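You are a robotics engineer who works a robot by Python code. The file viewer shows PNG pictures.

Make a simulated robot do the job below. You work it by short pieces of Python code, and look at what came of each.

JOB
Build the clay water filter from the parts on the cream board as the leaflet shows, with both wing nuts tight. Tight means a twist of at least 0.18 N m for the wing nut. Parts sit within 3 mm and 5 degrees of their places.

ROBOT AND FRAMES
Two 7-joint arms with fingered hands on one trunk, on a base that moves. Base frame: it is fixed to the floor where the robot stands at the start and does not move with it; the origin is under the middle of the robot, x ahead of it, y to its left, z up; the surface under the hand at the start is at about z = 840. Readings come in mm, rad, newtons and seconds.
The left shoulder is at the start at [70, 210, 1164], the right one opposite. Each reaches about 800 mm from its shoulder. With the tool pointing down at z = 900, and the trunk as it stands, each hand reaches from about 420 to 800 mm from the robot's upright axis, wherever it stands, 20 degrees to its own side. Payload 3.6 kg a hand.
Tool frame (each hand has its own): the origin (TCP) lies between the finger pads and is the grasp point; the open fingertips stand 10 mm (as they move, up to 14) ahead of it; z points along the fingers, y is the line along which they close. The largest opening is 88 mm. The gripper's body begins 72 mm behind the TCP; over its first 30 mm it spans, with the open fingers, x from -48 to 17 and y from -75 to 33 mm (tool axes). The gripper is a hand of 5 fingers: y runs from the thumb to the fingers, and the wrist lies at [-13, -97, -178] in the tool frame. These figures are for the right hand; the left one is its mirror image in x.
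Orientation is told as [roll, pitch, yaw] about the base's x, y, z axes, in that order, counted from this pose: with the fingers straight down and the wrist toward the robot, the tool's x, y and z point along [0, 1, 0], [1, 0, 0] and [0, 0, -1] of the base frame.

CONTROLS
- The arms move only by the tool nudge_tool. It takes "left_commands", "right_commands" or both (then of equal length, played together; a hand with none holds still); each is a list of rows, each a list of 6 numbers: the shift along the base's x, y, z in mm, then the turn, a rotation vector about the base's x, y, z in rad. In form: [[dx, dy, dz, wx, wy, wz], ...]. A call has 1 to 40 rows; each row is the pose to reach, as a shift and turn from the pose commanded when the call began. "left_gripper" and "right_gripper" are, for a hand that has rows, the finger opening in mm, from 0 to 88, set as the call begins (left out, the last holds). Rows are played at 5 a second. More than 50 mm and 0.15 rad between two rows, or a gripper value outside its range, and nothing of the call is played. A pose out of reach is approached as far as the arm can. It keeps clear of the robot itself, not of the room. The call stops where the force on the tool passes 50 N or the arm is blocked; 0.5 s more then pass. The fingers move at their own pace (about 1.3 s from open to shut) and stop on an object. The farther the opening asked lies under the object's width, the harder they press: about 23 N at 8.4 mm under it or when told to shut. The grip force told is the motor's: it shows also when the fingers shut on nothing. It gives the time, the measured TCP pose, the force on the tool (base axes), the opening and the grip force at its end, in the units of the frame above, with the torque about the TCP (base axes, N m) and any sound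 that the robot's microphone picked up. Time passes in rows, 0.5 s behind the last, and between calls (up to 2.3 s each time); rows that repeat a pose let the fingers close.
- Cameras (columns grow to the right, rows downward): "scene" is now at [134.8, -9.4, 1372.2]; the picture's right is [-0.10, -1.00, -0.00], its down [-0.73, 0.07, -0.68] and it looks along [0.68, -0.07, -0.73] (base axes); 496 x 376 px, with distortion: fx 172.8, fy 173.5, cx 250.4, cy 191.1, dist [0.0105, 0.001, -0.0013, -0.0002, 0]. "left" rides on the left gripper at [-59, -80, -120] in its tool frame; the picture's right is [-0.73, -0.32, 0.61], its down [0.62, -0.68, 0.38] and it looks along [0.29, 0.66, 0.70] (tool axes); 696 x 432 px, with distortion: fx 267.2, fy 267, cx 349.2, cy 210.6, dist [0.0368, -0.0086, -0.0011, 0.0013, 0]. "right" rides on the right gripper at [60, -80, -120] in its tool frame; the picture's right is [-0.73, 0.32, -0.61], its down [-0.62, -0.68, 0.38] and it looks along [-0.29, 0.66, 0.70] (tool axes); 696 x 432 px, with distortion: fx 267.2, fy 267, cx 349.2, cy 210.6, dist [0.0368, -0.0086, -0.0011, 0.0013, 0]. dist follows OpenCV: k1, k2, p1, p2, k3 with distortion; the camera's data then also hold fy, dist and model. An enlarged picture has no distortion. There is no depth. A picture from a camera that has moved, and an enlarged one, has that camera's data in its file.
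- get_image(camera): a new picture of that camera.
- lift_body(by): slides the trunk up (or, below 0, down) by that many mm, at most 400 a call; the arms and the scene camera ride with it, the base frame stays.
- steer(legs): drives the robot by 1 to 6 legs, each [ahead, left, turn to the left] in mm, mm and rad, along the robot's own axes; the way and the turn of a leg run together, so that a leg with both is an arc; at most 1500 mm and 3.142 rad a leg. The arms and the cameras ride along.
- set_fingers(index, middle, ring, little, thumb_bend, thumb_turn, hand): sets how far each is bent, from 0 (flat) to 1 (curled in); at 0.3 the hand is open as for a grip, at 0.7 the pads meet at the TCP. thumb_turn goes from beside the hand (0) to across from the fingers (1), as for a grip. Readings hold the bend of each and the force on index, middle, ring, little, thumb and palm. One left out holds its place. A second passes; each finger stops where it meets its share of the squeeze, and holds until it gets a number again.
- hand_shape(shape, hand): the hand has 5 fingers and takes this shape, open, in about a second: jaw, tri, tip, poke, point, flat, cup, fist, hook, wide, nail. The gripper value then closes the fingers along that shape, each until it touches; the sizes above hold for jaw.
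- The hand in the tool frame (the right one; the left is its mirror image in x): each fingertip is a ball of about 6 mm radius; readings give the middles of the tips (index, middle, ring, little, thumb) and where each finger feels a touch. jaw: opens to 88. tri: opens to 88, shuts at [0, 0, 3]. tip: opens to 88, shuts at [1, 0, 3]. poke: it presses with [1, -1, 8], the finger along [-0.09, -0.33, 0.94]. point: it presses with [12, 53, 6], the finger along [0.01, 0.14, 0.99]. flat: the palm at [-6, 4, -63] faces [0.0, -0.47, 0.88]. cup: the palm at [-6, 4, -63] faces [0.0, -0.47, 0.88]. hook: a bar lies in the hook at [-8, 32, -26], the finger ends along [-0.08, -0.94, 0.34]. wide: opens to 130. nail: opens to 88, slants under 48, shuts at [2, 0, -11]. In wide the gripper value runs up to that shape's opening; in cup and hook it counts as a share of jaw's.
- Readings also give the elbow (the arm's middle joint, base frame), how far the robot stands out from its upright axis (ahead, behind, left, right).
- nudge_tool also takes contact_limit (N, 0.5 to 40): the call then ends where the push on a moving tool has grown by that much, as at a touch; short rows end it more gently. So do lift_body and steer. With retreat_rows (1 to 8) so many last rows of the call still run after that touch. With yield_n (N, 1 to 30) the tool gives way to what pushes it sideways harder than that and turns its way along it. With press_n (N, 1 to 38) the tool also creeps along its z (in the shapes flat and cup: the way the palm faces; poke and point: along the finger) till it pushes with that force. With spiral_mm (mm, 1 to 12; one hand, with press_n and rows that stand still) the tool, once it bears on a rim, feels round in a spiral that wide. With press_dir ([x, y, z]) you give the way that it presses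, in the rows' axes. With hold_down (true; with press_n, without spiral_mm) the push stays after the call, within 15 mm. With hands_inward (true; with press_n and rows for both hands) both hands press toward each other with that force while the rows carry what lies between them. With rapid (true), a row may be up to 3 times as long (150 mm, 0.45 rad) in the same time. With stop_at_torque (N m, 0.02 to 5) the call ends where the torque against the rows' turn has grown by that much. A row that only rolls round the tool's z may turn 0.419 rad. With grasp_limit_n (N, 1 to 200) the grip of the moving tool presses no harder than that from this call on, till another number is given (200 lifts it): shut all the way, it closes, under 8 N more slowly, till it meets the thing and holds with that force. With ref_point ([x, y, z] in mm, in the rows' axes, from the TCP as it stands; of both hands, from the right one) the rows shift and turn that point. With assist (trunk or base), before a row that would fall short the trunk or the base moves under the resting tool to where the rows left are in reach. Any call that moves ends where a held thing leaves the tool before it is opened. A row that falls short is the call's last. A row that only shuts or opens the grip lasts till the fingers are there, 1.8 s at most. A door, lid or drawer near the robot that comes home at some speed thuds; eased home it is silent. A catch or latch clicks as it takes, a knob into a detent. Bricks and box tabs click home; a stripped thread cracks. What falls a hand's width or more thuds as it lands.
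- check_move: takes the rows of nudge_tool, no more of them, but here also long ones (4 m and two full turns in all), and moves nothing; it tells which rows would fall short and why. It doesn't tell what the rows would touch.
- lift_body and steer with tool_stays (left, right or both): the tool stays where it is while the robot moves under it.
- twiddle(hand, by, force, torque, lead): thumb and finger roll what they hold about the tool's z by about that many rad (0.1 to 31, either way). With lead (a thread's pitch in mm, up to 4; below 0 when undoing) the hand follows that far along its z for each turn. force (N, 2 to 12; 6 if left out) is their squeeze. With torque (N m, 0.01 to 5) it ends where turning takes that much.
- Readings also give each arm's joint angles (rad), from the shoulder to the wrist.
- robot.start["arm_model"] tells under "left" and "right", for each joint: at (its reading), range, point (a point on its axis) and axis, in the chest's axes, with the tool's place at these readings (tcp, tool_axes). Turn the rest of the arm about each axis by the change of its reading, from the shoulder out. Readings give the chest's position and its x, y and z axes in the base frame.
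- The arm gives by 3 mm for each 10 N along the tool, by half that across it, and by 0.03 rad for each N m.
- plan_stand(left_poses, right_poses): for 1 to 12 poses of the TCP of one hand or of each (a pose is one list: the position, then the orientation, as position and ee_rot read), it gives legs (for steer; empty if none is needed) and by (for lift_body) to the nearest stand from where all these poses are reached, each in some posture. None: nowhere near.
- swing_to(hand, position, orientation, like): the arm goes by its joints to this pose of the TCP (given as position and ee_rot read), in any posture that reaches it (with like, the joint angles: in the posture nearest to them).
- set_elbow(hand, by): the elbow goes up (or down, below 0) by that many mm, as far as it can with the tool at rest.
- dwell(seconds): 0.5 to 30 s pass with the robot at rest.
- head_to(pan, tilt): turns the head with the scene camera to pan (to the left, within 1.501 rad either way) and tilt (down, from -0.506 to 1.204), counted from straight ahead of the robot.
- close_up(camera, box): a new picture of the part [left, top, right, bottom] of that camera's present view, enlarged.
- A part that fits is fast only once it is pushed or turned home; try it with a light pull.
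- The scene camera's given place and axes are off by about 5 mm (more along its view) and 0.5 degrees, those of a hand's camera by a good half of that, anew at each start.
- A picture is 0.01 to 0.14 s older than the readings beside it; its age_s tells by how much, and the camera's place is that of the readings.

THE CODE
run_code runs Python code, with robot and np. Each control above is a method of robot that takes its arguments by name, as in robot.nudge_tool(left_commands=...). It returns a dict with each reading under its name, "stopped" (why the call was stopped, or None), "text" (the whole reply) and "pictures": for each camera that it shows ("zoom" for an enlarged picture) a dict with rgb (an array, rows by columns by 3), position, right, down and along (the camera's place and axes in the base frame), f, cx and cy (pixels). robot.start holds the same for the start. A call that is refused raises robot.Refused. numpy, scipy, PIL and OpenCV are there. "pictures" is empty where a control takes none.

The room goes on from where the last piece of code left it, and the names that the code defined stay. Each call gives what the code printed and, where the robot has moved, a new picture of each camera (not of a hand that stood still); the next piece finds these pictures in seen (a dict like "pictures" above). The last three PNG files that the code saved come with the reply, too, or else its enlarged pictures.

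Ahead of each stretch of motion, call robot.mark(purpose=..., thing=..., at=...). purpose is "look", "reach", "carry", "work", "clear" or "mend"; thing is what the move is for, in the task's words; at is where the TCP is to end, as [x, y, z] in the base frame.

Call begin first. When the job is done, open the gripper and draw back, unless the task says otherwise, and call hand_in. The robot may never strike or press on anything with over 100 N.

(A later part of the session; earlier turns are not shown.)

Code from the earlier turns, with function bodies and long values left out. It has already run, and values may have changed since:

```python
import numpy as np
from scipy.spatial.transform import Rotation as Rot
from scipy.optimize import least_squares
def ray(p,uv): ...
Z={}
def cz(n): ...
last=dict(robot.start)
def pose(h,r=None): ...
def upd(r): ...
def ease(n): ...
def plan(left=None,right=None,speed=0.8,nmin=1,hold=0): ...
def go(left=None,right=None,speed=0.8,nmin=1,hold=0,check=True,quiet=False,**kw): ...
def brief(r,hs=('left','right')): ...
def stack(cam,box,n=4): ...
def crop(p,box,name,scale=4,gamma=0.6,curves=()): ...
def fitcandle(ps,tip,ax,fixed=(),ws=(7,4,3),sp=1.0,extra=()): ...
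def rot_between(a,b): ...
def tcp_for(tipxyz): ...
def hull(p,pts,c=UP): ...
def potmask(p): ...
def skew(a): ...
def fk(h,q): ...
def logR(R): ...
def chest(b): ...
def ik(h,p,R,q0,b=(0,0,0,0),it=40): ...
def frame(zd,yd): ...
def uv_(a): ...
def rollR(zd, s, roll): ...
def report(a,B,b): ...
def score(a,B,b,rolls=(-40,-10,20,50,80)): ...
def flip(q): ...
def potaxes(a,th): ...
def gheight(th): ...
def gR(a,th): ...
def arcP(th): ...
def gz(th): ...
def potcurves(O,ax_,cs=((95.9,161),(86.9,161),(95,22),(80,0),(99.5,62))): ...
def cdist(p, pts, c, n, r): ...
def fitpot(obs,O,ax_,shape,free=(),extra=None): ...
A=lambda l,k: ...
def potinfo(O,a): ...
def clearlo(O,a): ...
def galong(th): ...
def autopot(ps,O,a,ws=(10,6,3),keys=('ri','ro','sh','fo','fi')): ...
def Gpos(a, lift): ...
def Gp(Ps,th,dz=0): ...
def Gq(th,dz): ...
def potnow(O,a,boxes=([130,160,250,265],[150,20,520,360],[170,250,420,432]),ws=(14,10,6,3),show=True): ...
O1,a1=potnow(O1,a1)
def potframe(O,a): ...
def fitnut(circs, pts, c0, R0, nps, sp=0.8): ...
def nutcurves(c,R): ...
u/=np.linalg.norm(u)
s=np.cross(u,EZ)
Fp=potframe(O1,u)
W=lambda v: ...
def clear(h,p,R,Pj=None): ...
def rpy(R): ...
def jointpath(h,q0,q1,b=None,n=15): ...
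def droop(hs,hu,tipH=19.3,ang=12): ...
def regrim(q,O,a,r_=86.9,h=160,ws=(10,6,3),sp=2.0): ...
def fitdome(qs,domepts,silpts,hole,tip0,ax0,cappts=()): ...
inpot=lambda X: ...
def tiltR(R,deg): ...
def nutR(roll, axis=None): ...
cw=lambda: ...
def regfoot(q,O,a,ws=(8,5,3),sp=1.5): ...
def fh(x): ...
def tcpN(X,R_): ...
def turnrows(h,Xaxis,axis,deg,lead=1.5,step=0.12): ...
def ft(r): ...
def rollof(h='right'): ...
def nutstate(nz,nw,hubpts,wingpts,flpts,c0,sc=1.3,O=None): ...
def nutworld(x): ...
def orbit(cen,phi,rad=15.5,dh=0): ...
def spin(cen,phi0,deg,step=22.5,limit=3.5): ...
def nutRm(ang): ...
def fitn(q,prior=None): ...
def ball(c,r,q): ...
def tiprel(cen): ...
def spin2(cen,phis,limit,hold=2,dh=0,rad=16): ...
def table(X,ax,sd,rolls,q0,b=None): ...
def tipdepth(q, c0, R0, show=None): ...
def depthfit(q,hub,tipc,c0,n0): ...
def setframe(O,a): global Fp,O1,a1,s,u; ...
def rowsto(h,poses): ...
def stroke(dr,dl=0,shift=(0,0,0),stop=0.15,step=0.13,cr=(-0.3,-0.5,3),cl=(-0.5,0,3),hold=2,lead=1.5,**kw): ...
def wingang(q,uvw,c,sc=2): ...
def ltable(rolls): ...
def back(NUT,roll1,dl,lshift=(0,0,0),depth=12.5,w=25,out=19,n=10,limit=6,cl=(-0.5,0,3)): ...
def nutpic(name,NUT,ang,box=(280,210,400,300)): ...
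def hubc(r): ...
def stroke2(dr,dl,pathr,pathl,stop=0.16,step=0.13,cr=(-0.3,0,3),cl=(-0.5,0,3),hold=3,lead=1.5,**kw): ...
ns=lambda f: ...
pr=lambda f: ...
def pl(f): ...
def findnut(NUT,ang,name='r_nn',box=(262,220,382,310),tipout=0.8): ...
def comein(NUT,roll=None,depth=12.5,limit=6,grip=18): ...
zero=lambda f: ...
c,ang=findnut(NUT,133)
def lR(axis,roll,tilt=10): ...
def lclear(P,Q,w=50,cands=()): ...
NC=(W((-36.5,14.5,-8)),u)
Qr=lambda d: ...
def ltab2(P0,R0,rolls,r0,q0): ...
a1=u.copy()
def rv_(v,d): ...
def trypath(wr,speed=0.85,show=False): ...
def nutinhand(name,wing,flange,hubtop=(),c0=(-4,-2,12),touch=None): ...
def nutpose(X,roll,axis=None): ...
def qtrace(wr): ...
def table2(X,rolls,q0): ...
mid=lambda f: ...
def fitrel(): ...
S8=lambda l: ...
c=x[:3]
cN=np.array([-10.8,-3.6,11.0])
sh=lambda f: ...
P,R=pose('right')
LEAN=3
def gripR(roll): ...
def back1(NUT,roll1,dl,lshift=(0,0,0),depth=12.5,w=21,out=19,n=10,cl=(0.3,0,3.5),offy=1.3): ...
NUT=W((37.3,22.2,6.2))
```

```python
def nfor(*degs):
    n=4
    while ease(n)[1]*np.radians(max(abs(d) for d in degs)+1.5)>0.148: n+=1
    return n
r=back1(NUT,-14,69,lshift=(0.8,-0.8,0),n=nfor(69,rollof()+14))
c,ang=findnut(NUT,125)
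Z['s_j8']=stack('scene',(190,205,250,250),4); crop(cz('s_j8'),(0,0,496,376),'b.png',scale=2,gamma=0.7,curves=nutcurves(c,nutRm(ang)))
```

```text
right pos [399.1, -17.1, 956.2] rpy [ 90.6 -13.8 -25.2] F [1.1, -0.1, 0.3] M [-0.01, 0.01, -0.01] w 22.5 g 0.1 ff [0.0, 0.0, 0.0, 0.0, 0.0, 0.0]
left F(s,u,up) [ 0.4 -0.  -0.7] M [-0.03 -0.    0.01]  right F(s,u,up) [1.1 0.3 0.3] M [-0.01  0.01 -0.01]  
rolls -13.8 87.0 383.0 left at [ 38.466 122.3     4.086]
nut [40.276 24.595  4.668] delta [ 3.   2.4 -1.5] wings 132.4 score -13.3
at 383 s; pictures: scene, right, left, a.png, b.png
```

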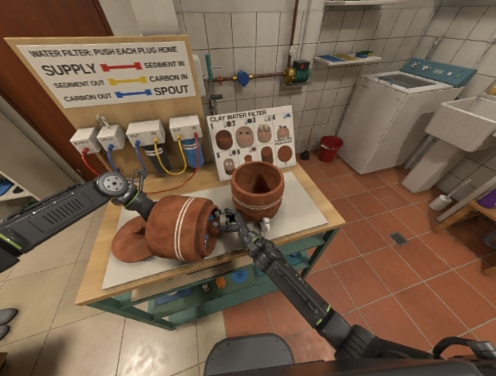

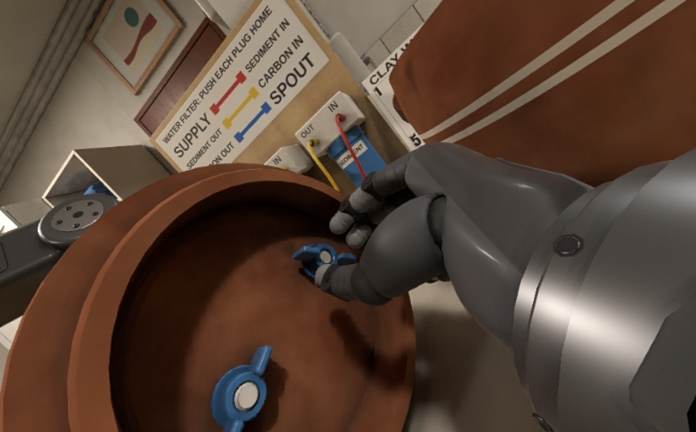

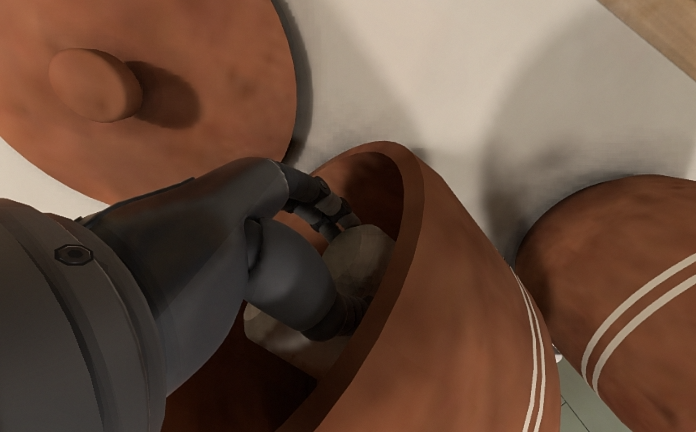

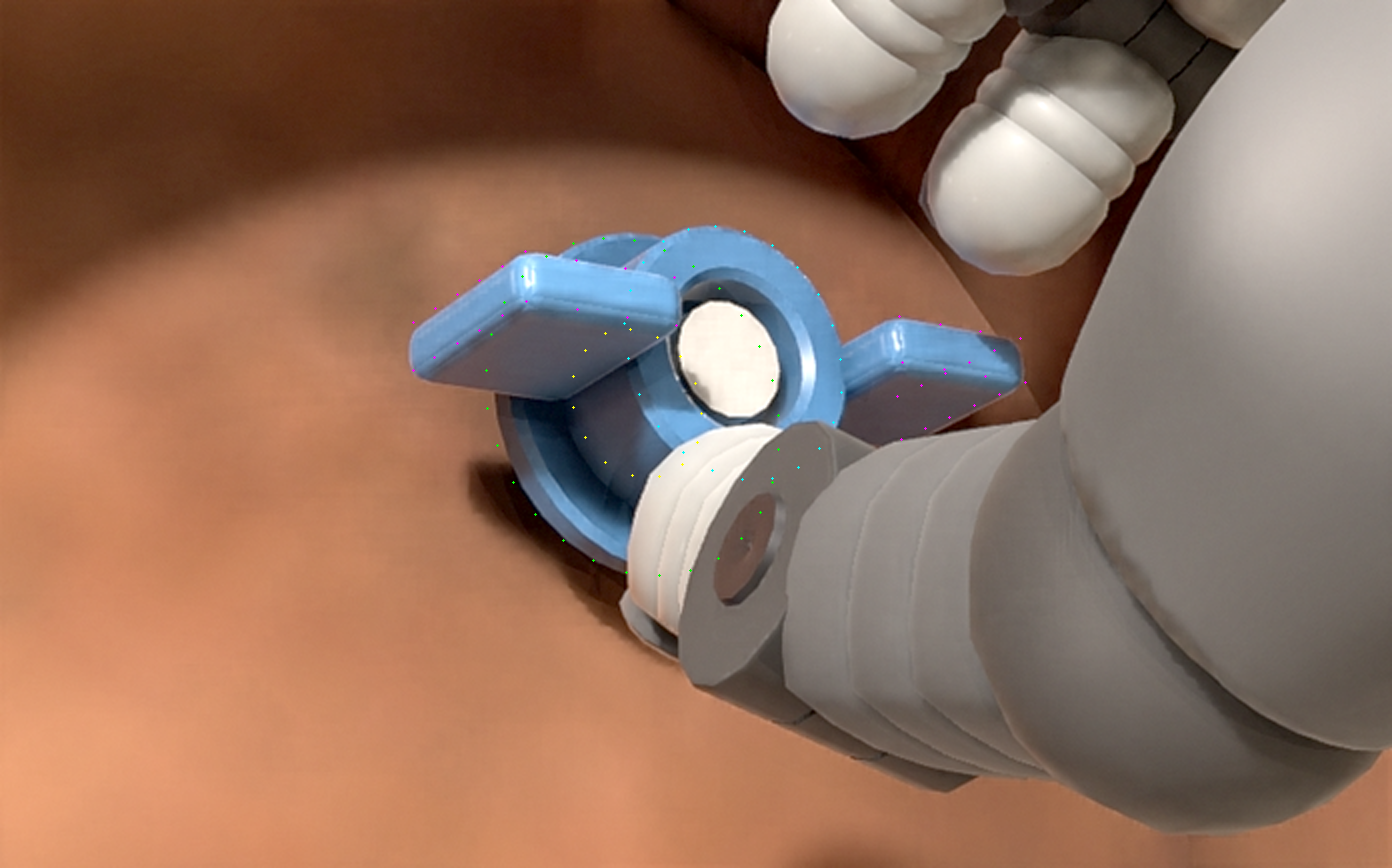

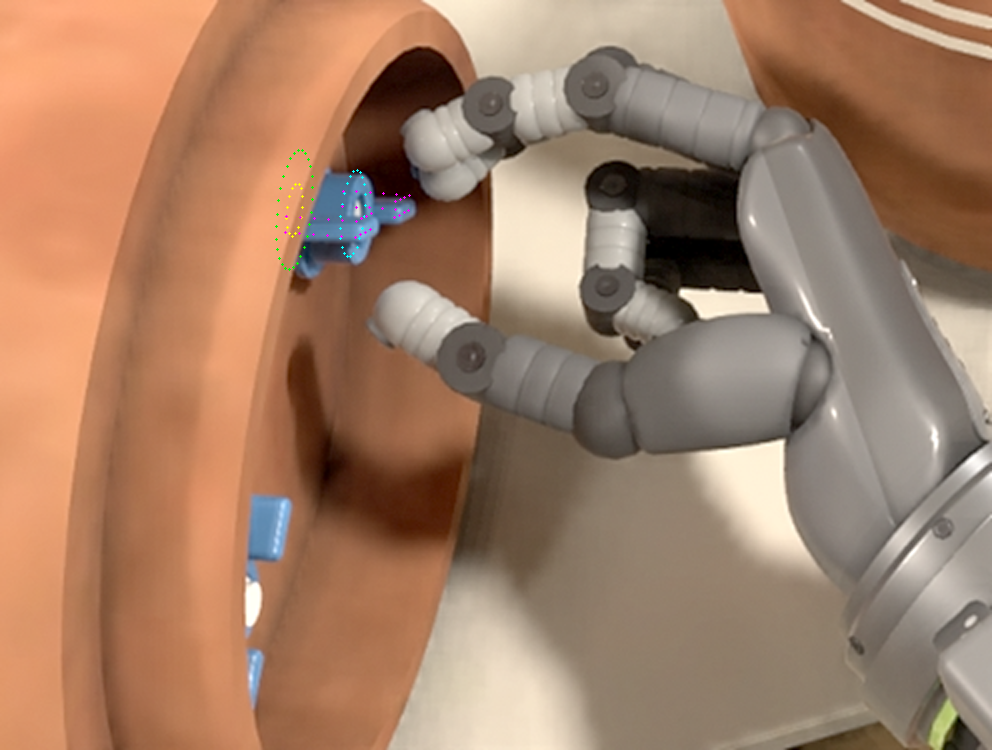

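```python
def comein(NUT,roll,depth=12.3,limit=6,grip=18,offy=1.3):
    P,R=pose('right'); R1=gripR(roll); G=NUT-depth*u-R1@np.array([-0.3,offy,0]); d=(G-P)@u; lat=G-P-d*u; rv=logR(R1@R.T)
    ps=[(P+lat*min(1,2*f)+d*f*u,Rot.from_rotvec(rv*min(1,2*f)).as_matrix()@R) for f in (0.22,0.5,0.8,1.0)]
    r=upd(robot.nudge_tool(right_commands=rowsto('right',ps),contact_limit=limit))
    if r['stopped']: brief(r,['right']); ft(r); raise RuntimeError('touch')
    r=upd(robot.nudge_tool(right_commands=[list(R1@np.array([0,offy*0.7,0]))+[0,0,0]],right_gripper=0,grasp_limit_n=grip)); brief(r,['right']); ft(r)
    T_=np.array([t for t in r['right_touch'] if t is not None])
    if len(T_)!=3: print(len(T_),'touches'); return np.array([-0.3,0,3])
    c=least_squares(lambda c:np.linalg.norm(T_[:,:2]-c,axis=1)-9,[0,0]).x; print('hub in tool',c.round(1)); return np.r_[0.6*c,3]
NUT=W((38.8,22.6,4.8)); CL=(0.3,0,3.5)
cr=comein(NUT,-19)
r=stroke2(95,83,zero,zero,stop=0.17,cr=cr,cl=CL,step=0.14,hold=2)
```

```text
right pos [407.7, -0.1, 956.2] rpy [ 90.8 -18.7 -25.1] F [-0.3, 1.4, 0.7] M [-0.01, -0.06, -0.01] w 12.4 g 12.9 ff [4.7, 5.7, 0.1, 0.0, 10.7, 0.0]
  | right_touch: [[4.4, 7.4, 1.8], [-4.5, 7.9, 3.2], -, -, [0.0, -7.6, 1.8]]
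left F(s,u,up) [-0.3  1.9 -0.1] M [-0.03  0.01  0.  ]  right F(s,u,up) [-0.8  1.2  0.7] M [ 0.01 -0.06 -0.01]  
hub in tool [-0.7  0.5]
left pos [451.1, 107.2, 957.3] rpy [-88.    3.4  -1.5] F [0.4, 2.8, -1.1] M [-0.01, 0.02, -0.01] w 38.4 g 22.8 ff [9.5, 11.6, 0.1, 0.0, 20.1, 0.0]
right pos [407.8, -0.8, 956.3] rpy [ 78.9  75.4 -33.9] F [-0.4, -2.5, 0.0] M [-0.07, 0.01, -0.05] w 10.9 g 17.9 ff [9.3, 8.8, 0.0, 0.0, 11.4, 0.0]
  | left_touch: [[-7.2, 24.6, 4.0], [6.4, 24.6, 4.3], -, -, [-0.1, -25.1, 4.2]] / right_touch: [[4.5, 9.1, 6.1], [-4.7, 8.1, 4.2], -, -, [0.8, -7.1, 1.8]]
left F(s,u,up) [-0.7  2.7 -1.1] M [-0.02  0.01 -0.01]  right F(s,u,up) [ 0.6 -2.5  0. ] M [-0.07 -0.02 -0.05]  
rolls 75.7 3.7 [38.696 11.547  5.104] [ 38.338 127.903   6.104]
at 390 s; pictures: scene, right, left
```

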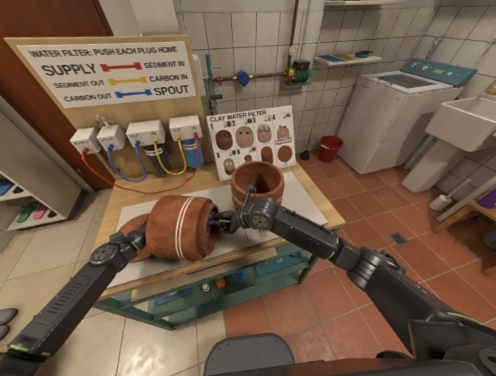

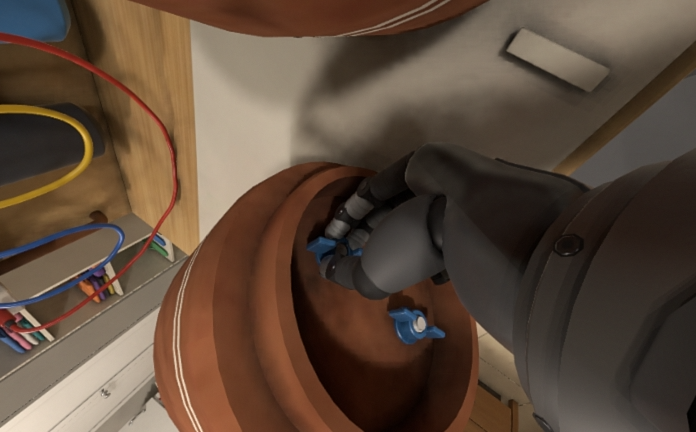

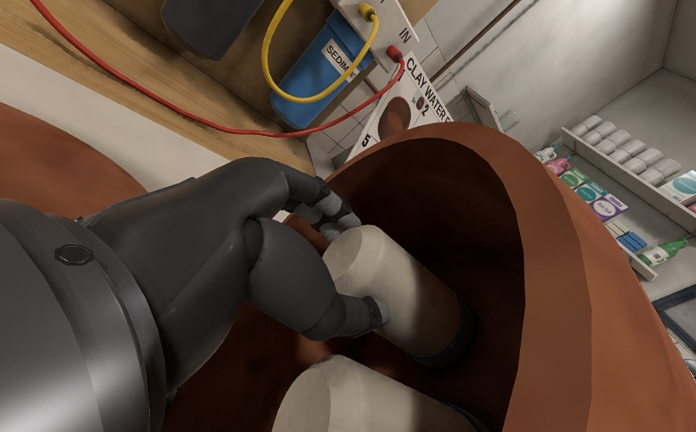

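```python
NUT=W((38.7,23.0,5.0))
r=back1(NUT,-20,83.5,n=nfor(84,rollof()+20))
c,ang=findnut(NUT,135)
```

```text
right pos [400.0, -17.0, 956.6] rpy [ 90.8 -19.8 -25.2] F [-0.1, -0.2, 1.3] M [0.01, -0.02, -0.03] w 22.0 g 0.2 ff [0.1, 0.5, 0.0, 0.0, 0.0, 0.0]
  | right_touch: [-, [-10.2, 33.2, -1.0], -, -, -]
left F(s,u,up) [ 0.1 -0.3 -0.8] M [-0.04  0.    0.01]  right F(s,u,up) [-0.  -0.2  1.3] M [ 0.02 -0.01 -0.03]  
rolls -19.9 87.2 393.9 left at [ 38.143 121.43    4.982]
nut [44.243 23.37   4.756] delta [ 5.5  0.4 -0.2] wings 134.2 score -12.5
at 394 s; pictures: scene, right, left, a.png
```

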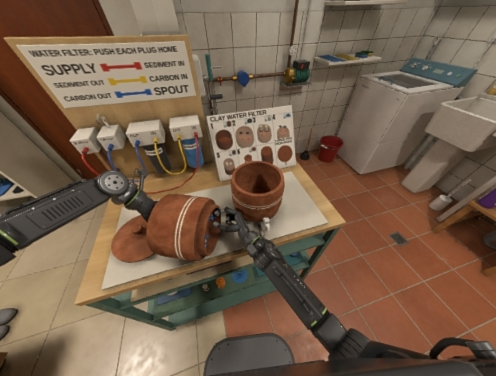

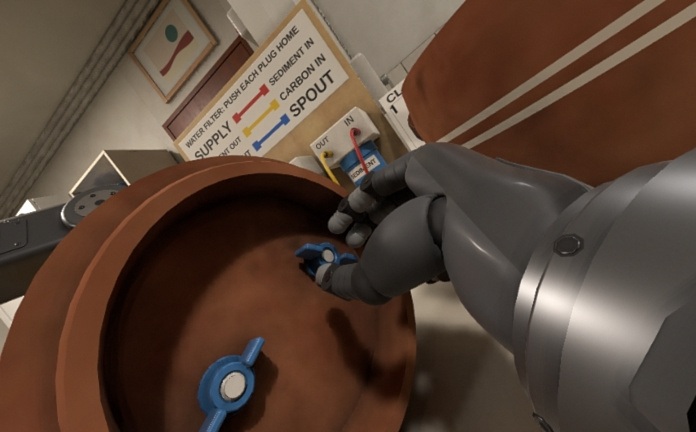

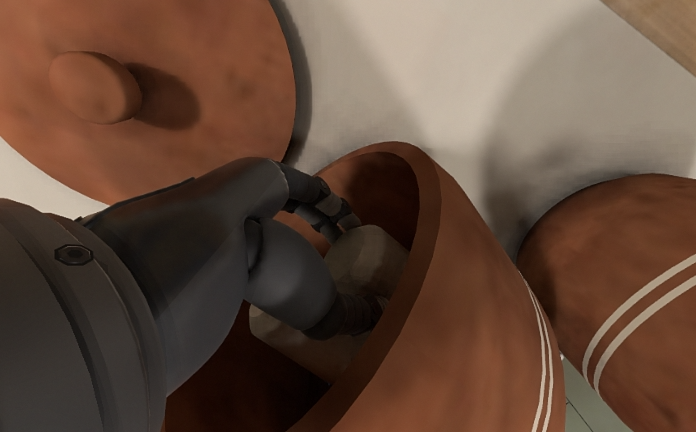

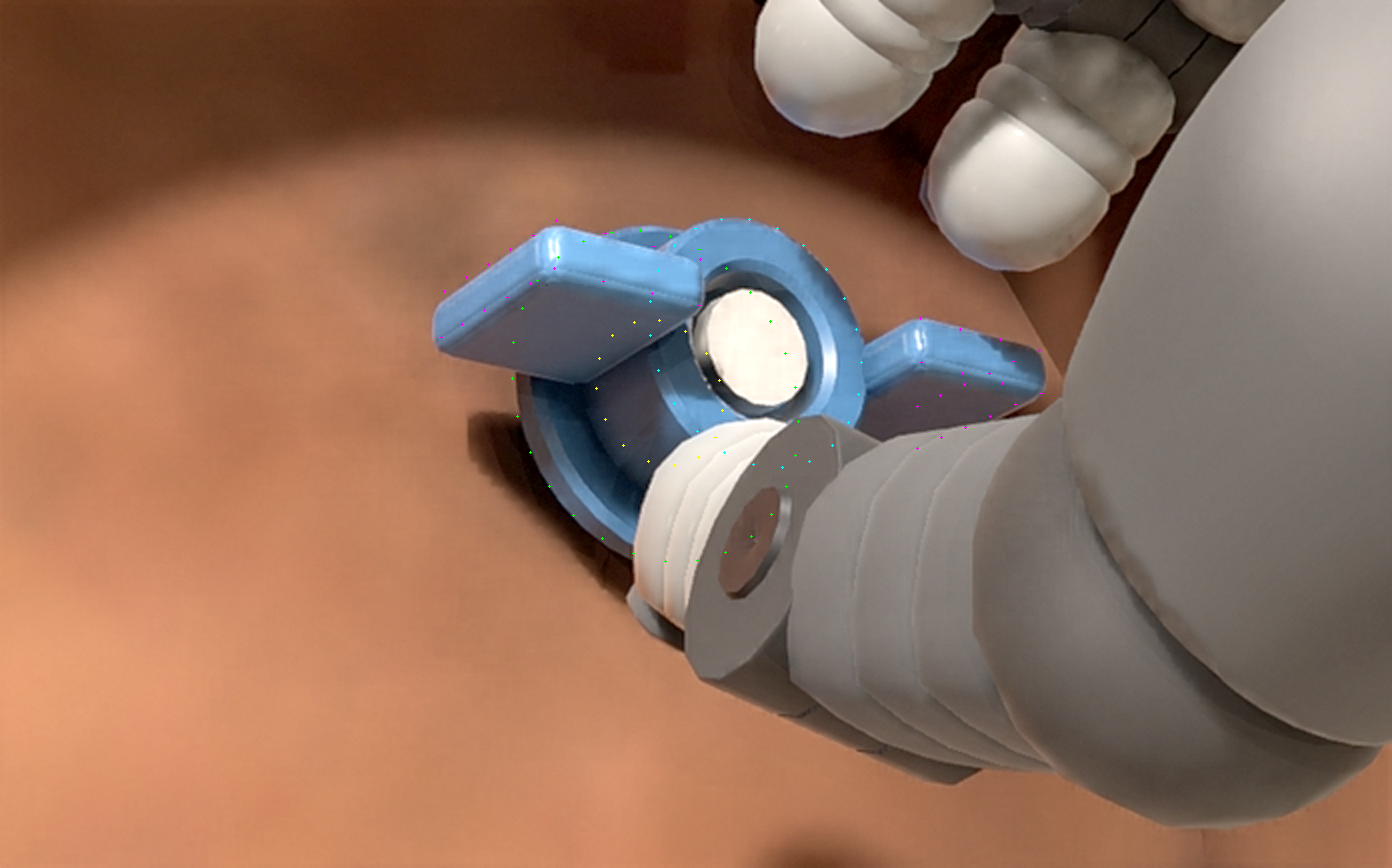

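```python
O2,a2=potnow(O1+3*s,a1,boxes=([120,165,240,275],[200,120,560,432],[0,140,430,432]),ws=(12,8,5,3),show=False); print(inpot(O2))
Z['s_j9']=stack('scene',(190,205,250,250),4); crop(cz('s_j9'),(0,0,496,376),'b.png',scale=2,gamma=0.7,curves=nutcurves(c,nutRm(ang))); print(last['right_fingertips'],last['left_touch'])
```

```text
0.46 tilt 90.4 a 25.7 low 850.5 O [365.474  -0.903 950.88 ]
[-0.503 -4.42  -0.316]
[[7.6, 15.4, 3.1], [-7.9, 16.6, 3.3], [-21.3, -6.3, -46.7], [-29.6, -7.1, -52.1], [-0.1, -17.2, 1.8]] [[-7.0, 23.9, 3.9], [6.4, 25.3, 3.3], None, None, [-0.5, -24.7, 3.6]]
at 394 s; pictures: b.png
```

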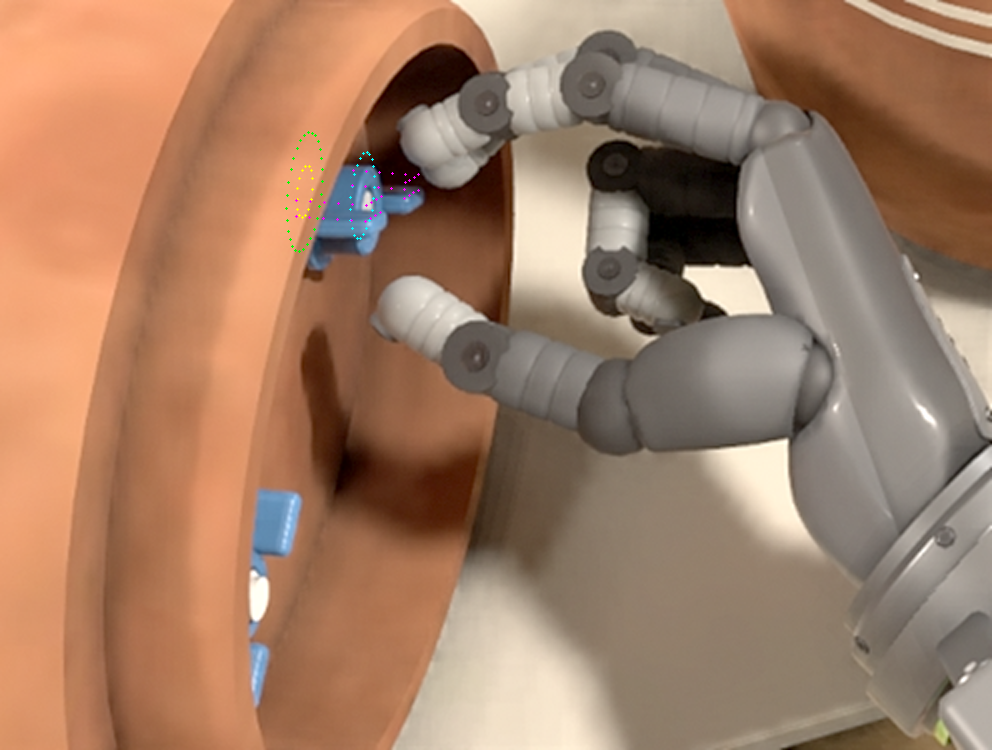

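```python
def nut2(uvh,uvs,sh,ss='s_j9'):
    o1,d1=ray(cz(sh),np.array(uvh)/2); o2,d2=ray(cz(ss),np.array(uvs)/2)
    tt=np.linalg.lstsq(np.c_[d1,-d2],o2-o1,rcond=None)[0]; return o1+tt[0]*d1,o2+tt[1]*d2
X1,X2=nut2((760,340),(371,208),'r_nn'); print(inpot(X1),inpot(X2))
setframe(O2,a2); NUT=X1+12*u; Pl,Rl=pose('left'); Cg=Pl+Rl@np.array(CL)
print('nut',inpot(NUT),'grip',inpot(Cg),'axis by hand',(Rl@np.array([0.029,0.36,-0.933]))@Fp,'by ends',((Cg-NUT)/np.linalg.norm(Cg-NUT))@Fp)
```

```text
[41.766  8.147  5.19 ] [41.037  8.693  4.879]
nut [41.377 27.25   5.507] grip [ 30.501 128.068   5.298] axis by hand [-0.076  0.997 -0.016] by ends [-0.107  0.994 -0.002]
at 394 s; pictures: none, as the robot has not moved
```

```python
Hc=W((40,35,5.5)); Q=rot_between(Fp@np.array([-0.09,0.996,-0.004]),u)
NUT=W((39.8,27.3,5.5)); R1=gripR(-17); G=NUT-12.3*u-R1@np.array([-0.3,1.3,0])
r=go(left=[(Hc+Q@(Pl-Hc)-0.3*u,Q@Rl)],right=[(G-15*u,R1)],speed=0.3); ft(r)
c,ang=findnut(NUT,131)
Z['s_j9']=stack('scene',(190,205,250,250),4); crop(cz('s_j9'),(0,0,496,376),'b.png',scale=2,gamma=0.7,curves=nutcurves(c,nutRm(ang)))
O2,a2=potnow(O1,a1,boxes=([120,165,240,275],[200,120,560,432],[0,140,430,432]),ws=(8,5,3),show=False); print(inpot(O2))
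```

```text
3 rows
left pos [457.8, 98.9, 957.9] rpy [-6.7 69.6 55.8] F [0.9, 0.0, -0.8] M [0.0, -0.02, 0.02] w 37.7 g 23.0 ff [9.2, 11.1, 0.0, 0.0, 18.5, 0.1]
right pos [400.7, -17.4, 957.4] rpy [ 90.6 -16.8 -28.5] F [0.2, 0.5, -0.9] M [0.01, -0.03, 0.01] w 22.0 g 0.0 ff [0.0, 0.0, 0.1, 0.0, 0.1, 0.1]
  | left_touch: [[-7.7, 23.6, 4.1], [6.0, 24.3, 3.4], -, -, [0.2, -24.6, 3.4]]
left F(s,u,up) [ 0.8  0.4 -0.8] M [ 0.01 -0.02  0.02]  right F(s,u,up) [-0.   0.5 -0.9] M [ 0.02 -0.02  0.01]  
nut [39.175 29.629  5.832] delta [-0.6  2.3  0.3] wings 134.9 score -12.9
0.38 tilt 90.4 a 26.2 low 850.6 O [364.945  -0.507 950.977]
[-0.649  0.127  0.097]
at 395 s; pictures: scene, right, left, a.png, b.png
```

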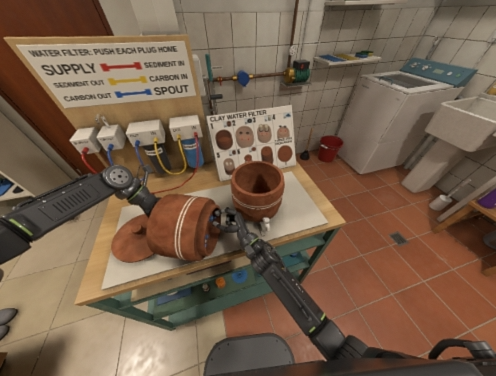

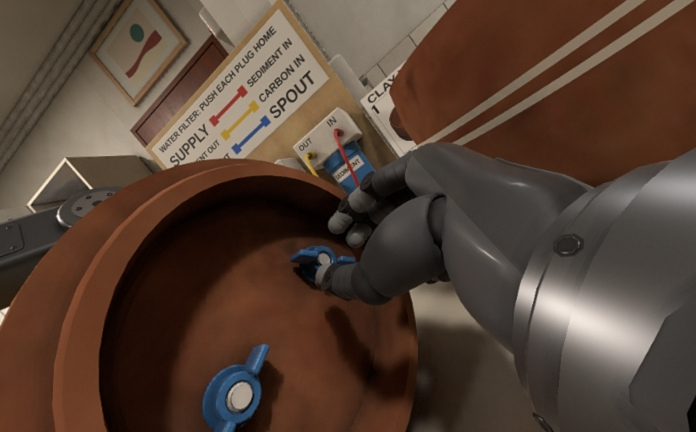

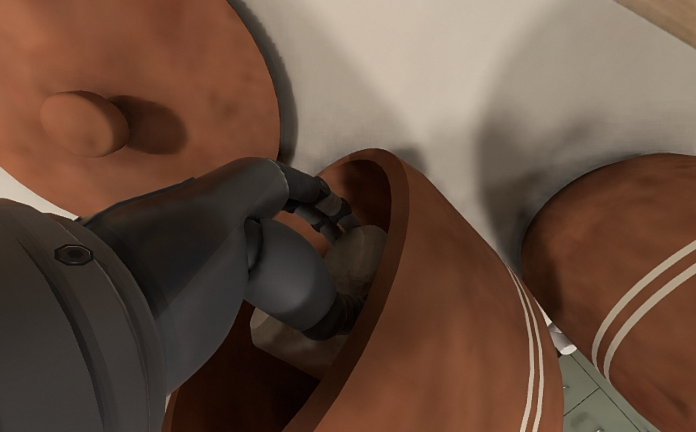

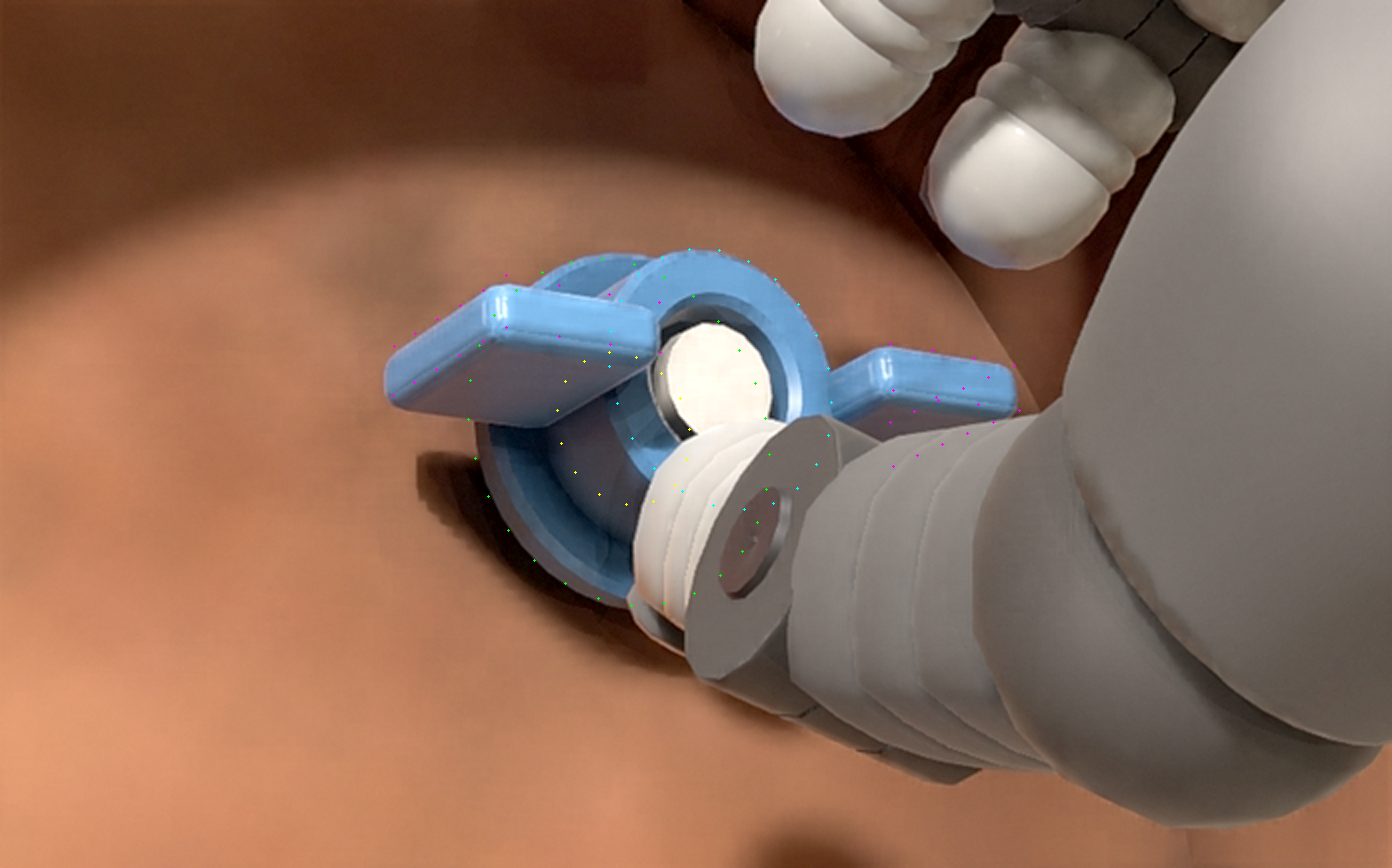

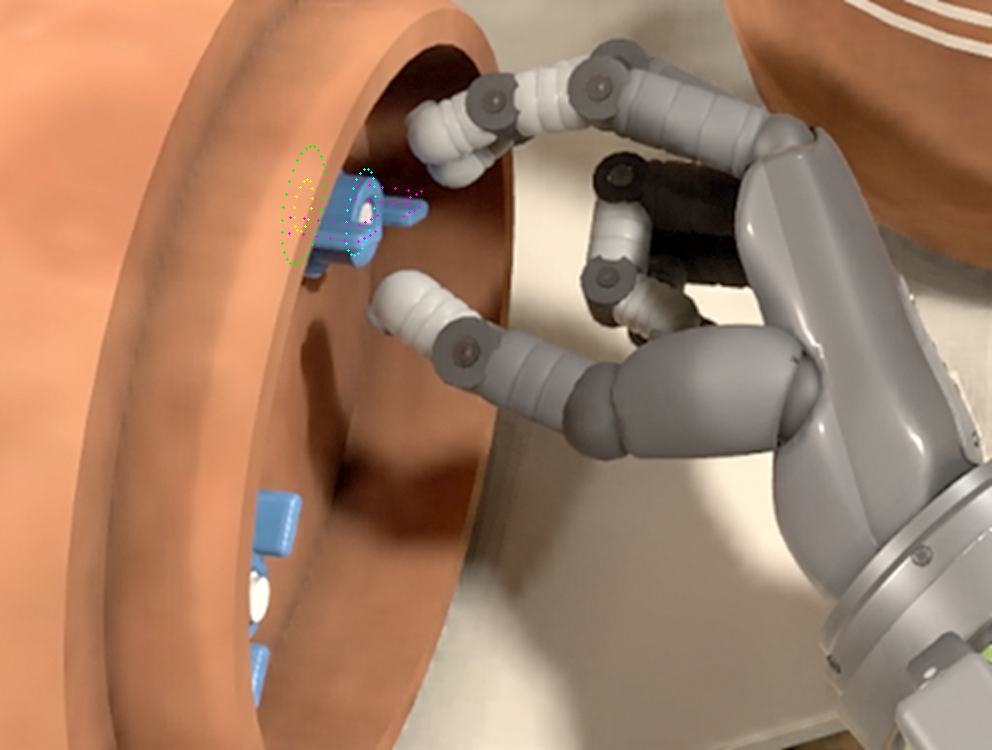

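```python
NUT=W((37.8,27.3,5.6)); table(NUT,u,s,[-30,-22,40,75,80,85],last['right_joint angles'])
cr=comein(NUT,-22,depth=12.6)
r=stroke2(102,78,zero,zero,stop=0.17,cr=cr,cl=CL,step=0.14,hold=2,lead=0.5)
```

```text
-30 0.0 0.47 1 [31. 25. 56.] [ 0.06  0.07 -0.53  1.55 -0.52  0.37  1.78]
-22 0.0 0.49 1 [34. 36. 63.] [ 0.05  0.09 -0.56  1.62 -0.6   0.24  1.98]
40 0.0 0.6 3 [40. 56. 88.] [ 0.33  0.36 -0.86  1.91  0.28 -0.68  2.39]
75 0.0 0.44 5 [21. 66. 89.] [ 0.46  0.34 -0.8   1.86  0.82 -0.98  2.56]
80 0.0 0.41 6 [15. 66. 88.] [ 0.48  0.35 -0.81  1.84  0.89 -1.    2.6 ]
85 0.0 0.37 6 [10. 66. 87.] [ 0.51  0.36 -0.82  1.82  0.98 -1.01  2.63]
right pos [405.6, -3.9, 955.9] rpy [ 91.7 -22.  -29.2] F [0.0, 0.8, 0.3] M [0.01, -0.01, 0.01] w 10.1 g 17.8 ff [6.7, 8.2, 0.1, 0.1, 15.5, 0.0]
  | right_touch: [[6.1, 5.6, 2.9], [-7.8, 6.5, 3.8], -, -, [-0.8, -6.7, 1.6]]
left F(s,u,up) [-0.5 -0.6 -0.1] M [-0.01  0.02  0.04]  right F(s,u,up) [-0.3  0.7  0.3] M [ 0.01 -0.    0.01]  
hub in tool [-1.2  1.5]
left pos [457.2, 101.9, 957.9] rpy [-84.6   8.4  -5.4] F [-1.7, -0.6, -0.5] M [-0.03, 0.04, 0.01] w 36.5 g 23.0 ff [8.1, 9.3, 0.0, 0.0, 18.6, 0.1]
right pos [406.9, -3.6, 957.1] rpy [ 73.2  79.4 -43.1] F [-0.8, 1.2, 2.3] M [-0.04, -0.03, -0.01] w 9.1 g 18.2 ff [7.2, 9.0, 0.0, 0.0, 16.1, 0.0]
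  | left_touch: [[-6.7, 22.6, 4.8], [6.5, 23.5, 4.1], -, -, [1.0, -23.5, 3.6]] / right_touch: [[5.8, 5.9, 3.9], [-8.1, 7.3, 3.5], -, -, [-0.8, -8.3, 1.9]]
left F(s,u,up) [-1.3 -1.3 -0.5] M [-0.04  0.02  0.01]  right F(s,u,up) [-1.2  0.7  2.3] M [-0.02 -0.04 -0.01]  
rolls 79.9 8.9 [38.498 15.533  6.22 ] [ 38.076 132.41    7.02 ]
at 401 s; pictures: scene, right, left
```

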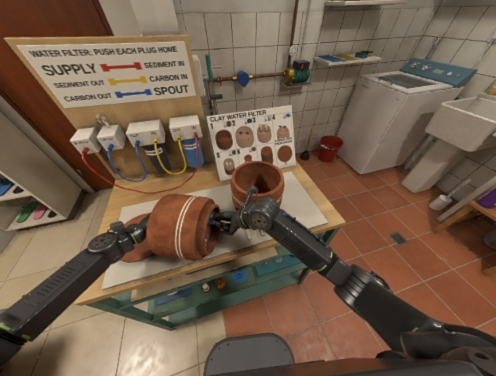

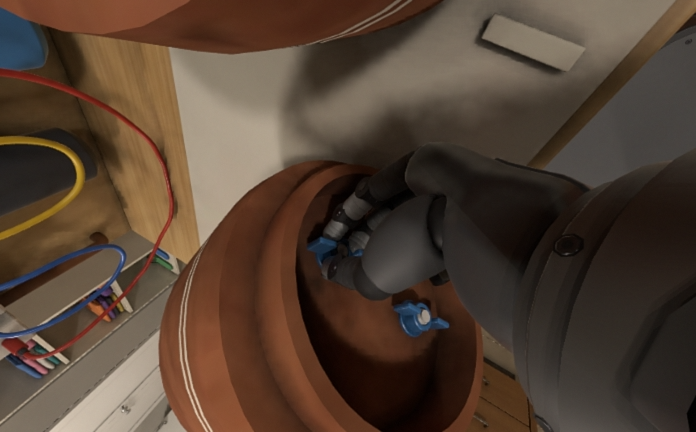

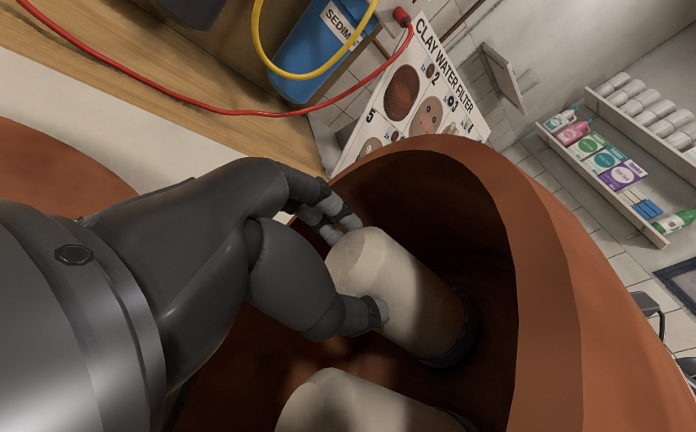

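```python
NUT=W((38.0,27.8,5.8))
r=back1(NUT,-22,78,n=nfor(78,rollof()+22)); print(r['left_gripper_width'],r['left_touch'])
c,ang=findnut(NUT,135)
Z['s_j9']=stack('scene',(190,205,250,250),4); crop(cz('s_j9'),(0,0,496,376),'b.png',scale=2,gamma=0.7,curves=nutcurves(c,nutRm(ang)))
O2,a2=potnow(O1,a1,boxes=([120,165,240,275],[200,120,560,432],[0,140,430,432]),ws=(10,6,3),show=False); print(inpot(O2))
```

```text
right pos [397.1, -19.2, 955.6] rpy [ 90.8 -22.  -28.9] F [-0.2, -0.1, -0.2] M [-0.01, -0.02, 0.02] w 19.0 g 0.2 ff [0.0, 0.1, 0.1, 0.1, 0.0, 0.0]
left F(s,u,up) [ 0.8  0.2 -0.9] M [-0.02  0.02  0.03]  right F(s,u,up) [-0.1 -0.2 -0.2] M [-0.   -0.02  0.02]  
rolls -22.0 86.7 405.2 left at [ 39.33  129.248   5.591]
36.1 [[-5.4, 22.4, 3.8], [7.1, 24.3, 4.7], None, None, [0.2, -24.3, 3.9]]
nut [43.179 28.912  5.916] delta [5.2 1.1 0.1] wings 134.0 score -12.8
0.48 tilt 90.3 a 25.6 low 850.4 O [365.509  -1.249 950.569]
[ 0.182 -0.297 -0.31 ]
at 405 s; pictures: scene, right, left, a.png, b.png
```

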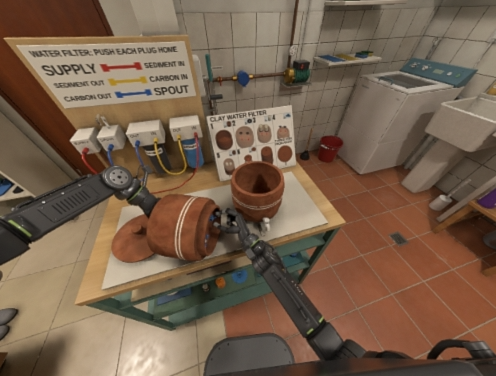

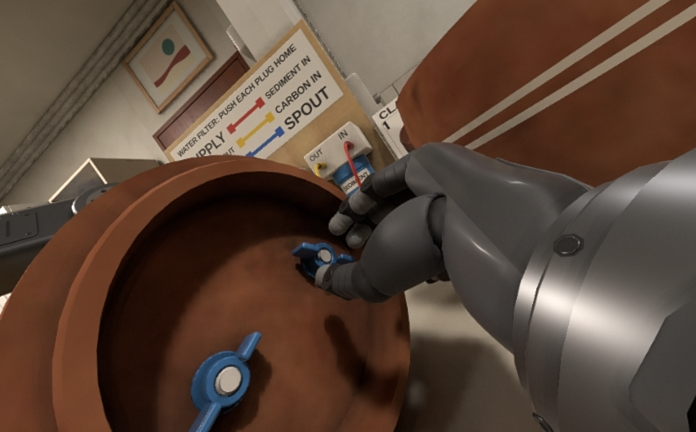

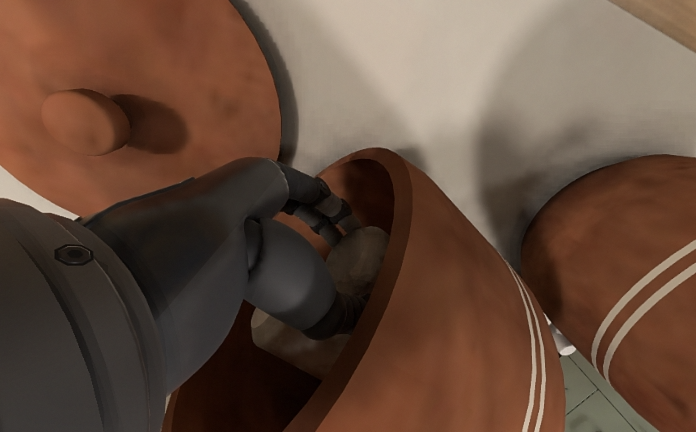

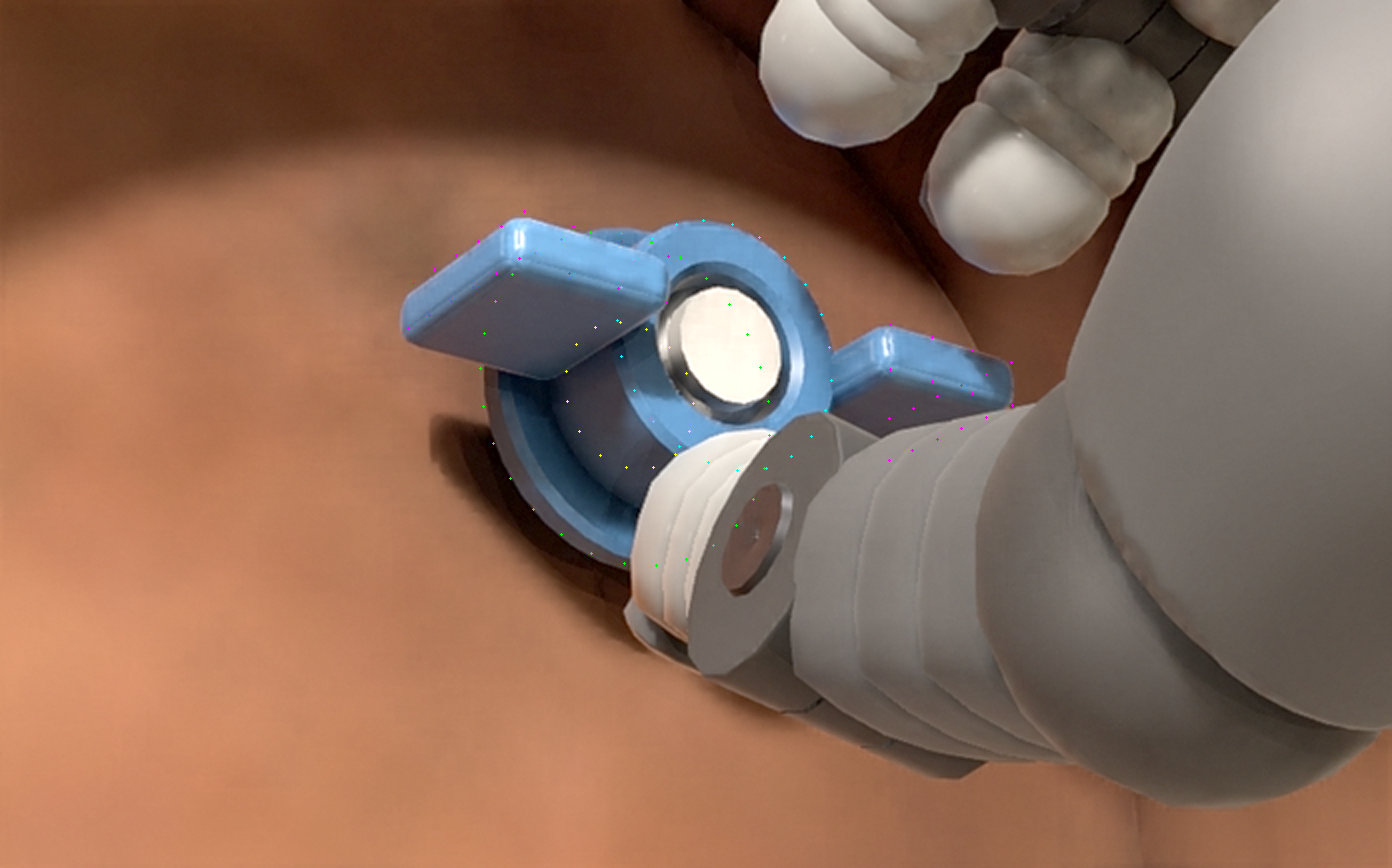

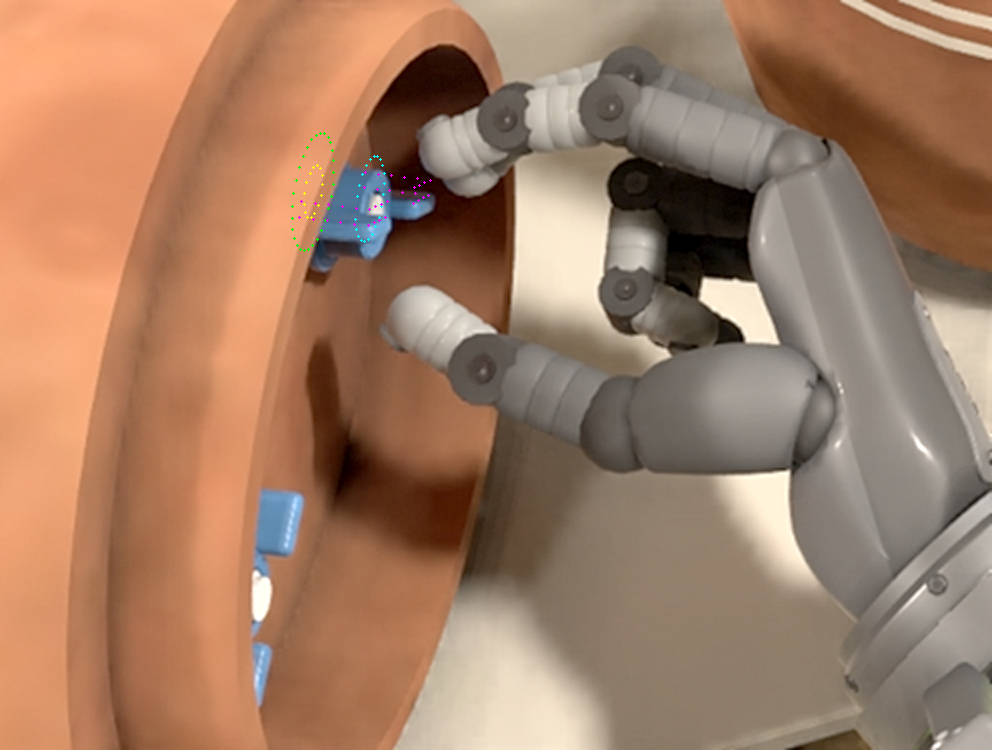

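```python
NUT=W((40.6,26.8,5.6))
cr=comein(NUT,-22,depth=12.6)
Rl2=lR(u,87,12); Pl2=W((38.2,120.5,5.3))-Rl2@np.array(CL)
print(lclear(Pl2,Rl2,46,[NC]))
robot.mark(purpose='reach',thing='candle',at=[float(x) for x in Pl2])
c_=plan([(Pl2,Rl2)],None,0.5); c_['left_commands']=[[0]*6]+c_['left_commands']
r=upd(robot.nudge_tool(**c_,left_gripper=46,contact_limit=6)); brief(r,['left']); ft(r)
r=upd(robot.nudge_tool(left_commands=[[0]*6],left_gripper=0,grasp_limit_n=23)); brief(r,['left']); ft(r)
```

```text
right pos [408.3, -5.1, 958.7] rpy [ 91.3 -21.8 -29.2] F [-2.2, -0.6, 0.9] M [0.02, -0.05, -0.07] w 7.5 g 18.0 ff [5.9, 9.5, 0.0, 0.1, 16.9, 0.1]
  | right_touch: [[5.3, 5.7, 3.1], [-5.1, 10.0, 8.1], -, -, [-0.4, -8.5, 2.5]]
left F(s,u,up) [ 0.   2.9 -0.4] M [0.05 0.07 0.  ]  right F(s,u,up) [-1.7 -1.5  0.9] M [ 0.04 -0.04 -0.07]  
hub in tool [-2.3  0.9]
[14, 36, 917]
left pos [454.2, 93.7, 955.9] rpy [-13.8  77.8  50.2] F [1.5, 1.0, 1.1] M [-0.05, 0.04, 0.03] w 46.1 g 6.9 ff [5.0, 5.3, 0.0, 0.0, 10.8, 0.0]
  | left_touch: [[-6.4, 25.9, 1.7], [7.5, 26.9, 2.3], -, -, [0.0, -24.8, 3.4]]
left F(s,u,up) [0.9 1.6 1.1] M [-0.06  0.01  0.03]  right F(s,u,up) [-1.4  1.7  1.9] M [0.04 0.01 0.02]  
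left pos [454.4, 93.9, 956.3] rpy [-14.3  78.   50.1] F [1.4, 1.7, 1.3] M [-0.1, 0.0, 0.02] w 40.9 g 22.8 ff [10.9, 11.2, 0.1, 0.0, 22.3, 0.0]
  | left_touch: [[-5.6, 25.3, 3.0], [6.4, 27.4, 1.9], -, -, [-0.4, -25.1, 2.8]]
left F(s,u,up) [0.5 2.1 1.3] M [-0.09 -0.04  0.02]  right F(s,u,up) [-1.2 -0.   1. ] M [ 0.02 -0.05  0.02]
at 410 s; pictures: scene, right, left
```

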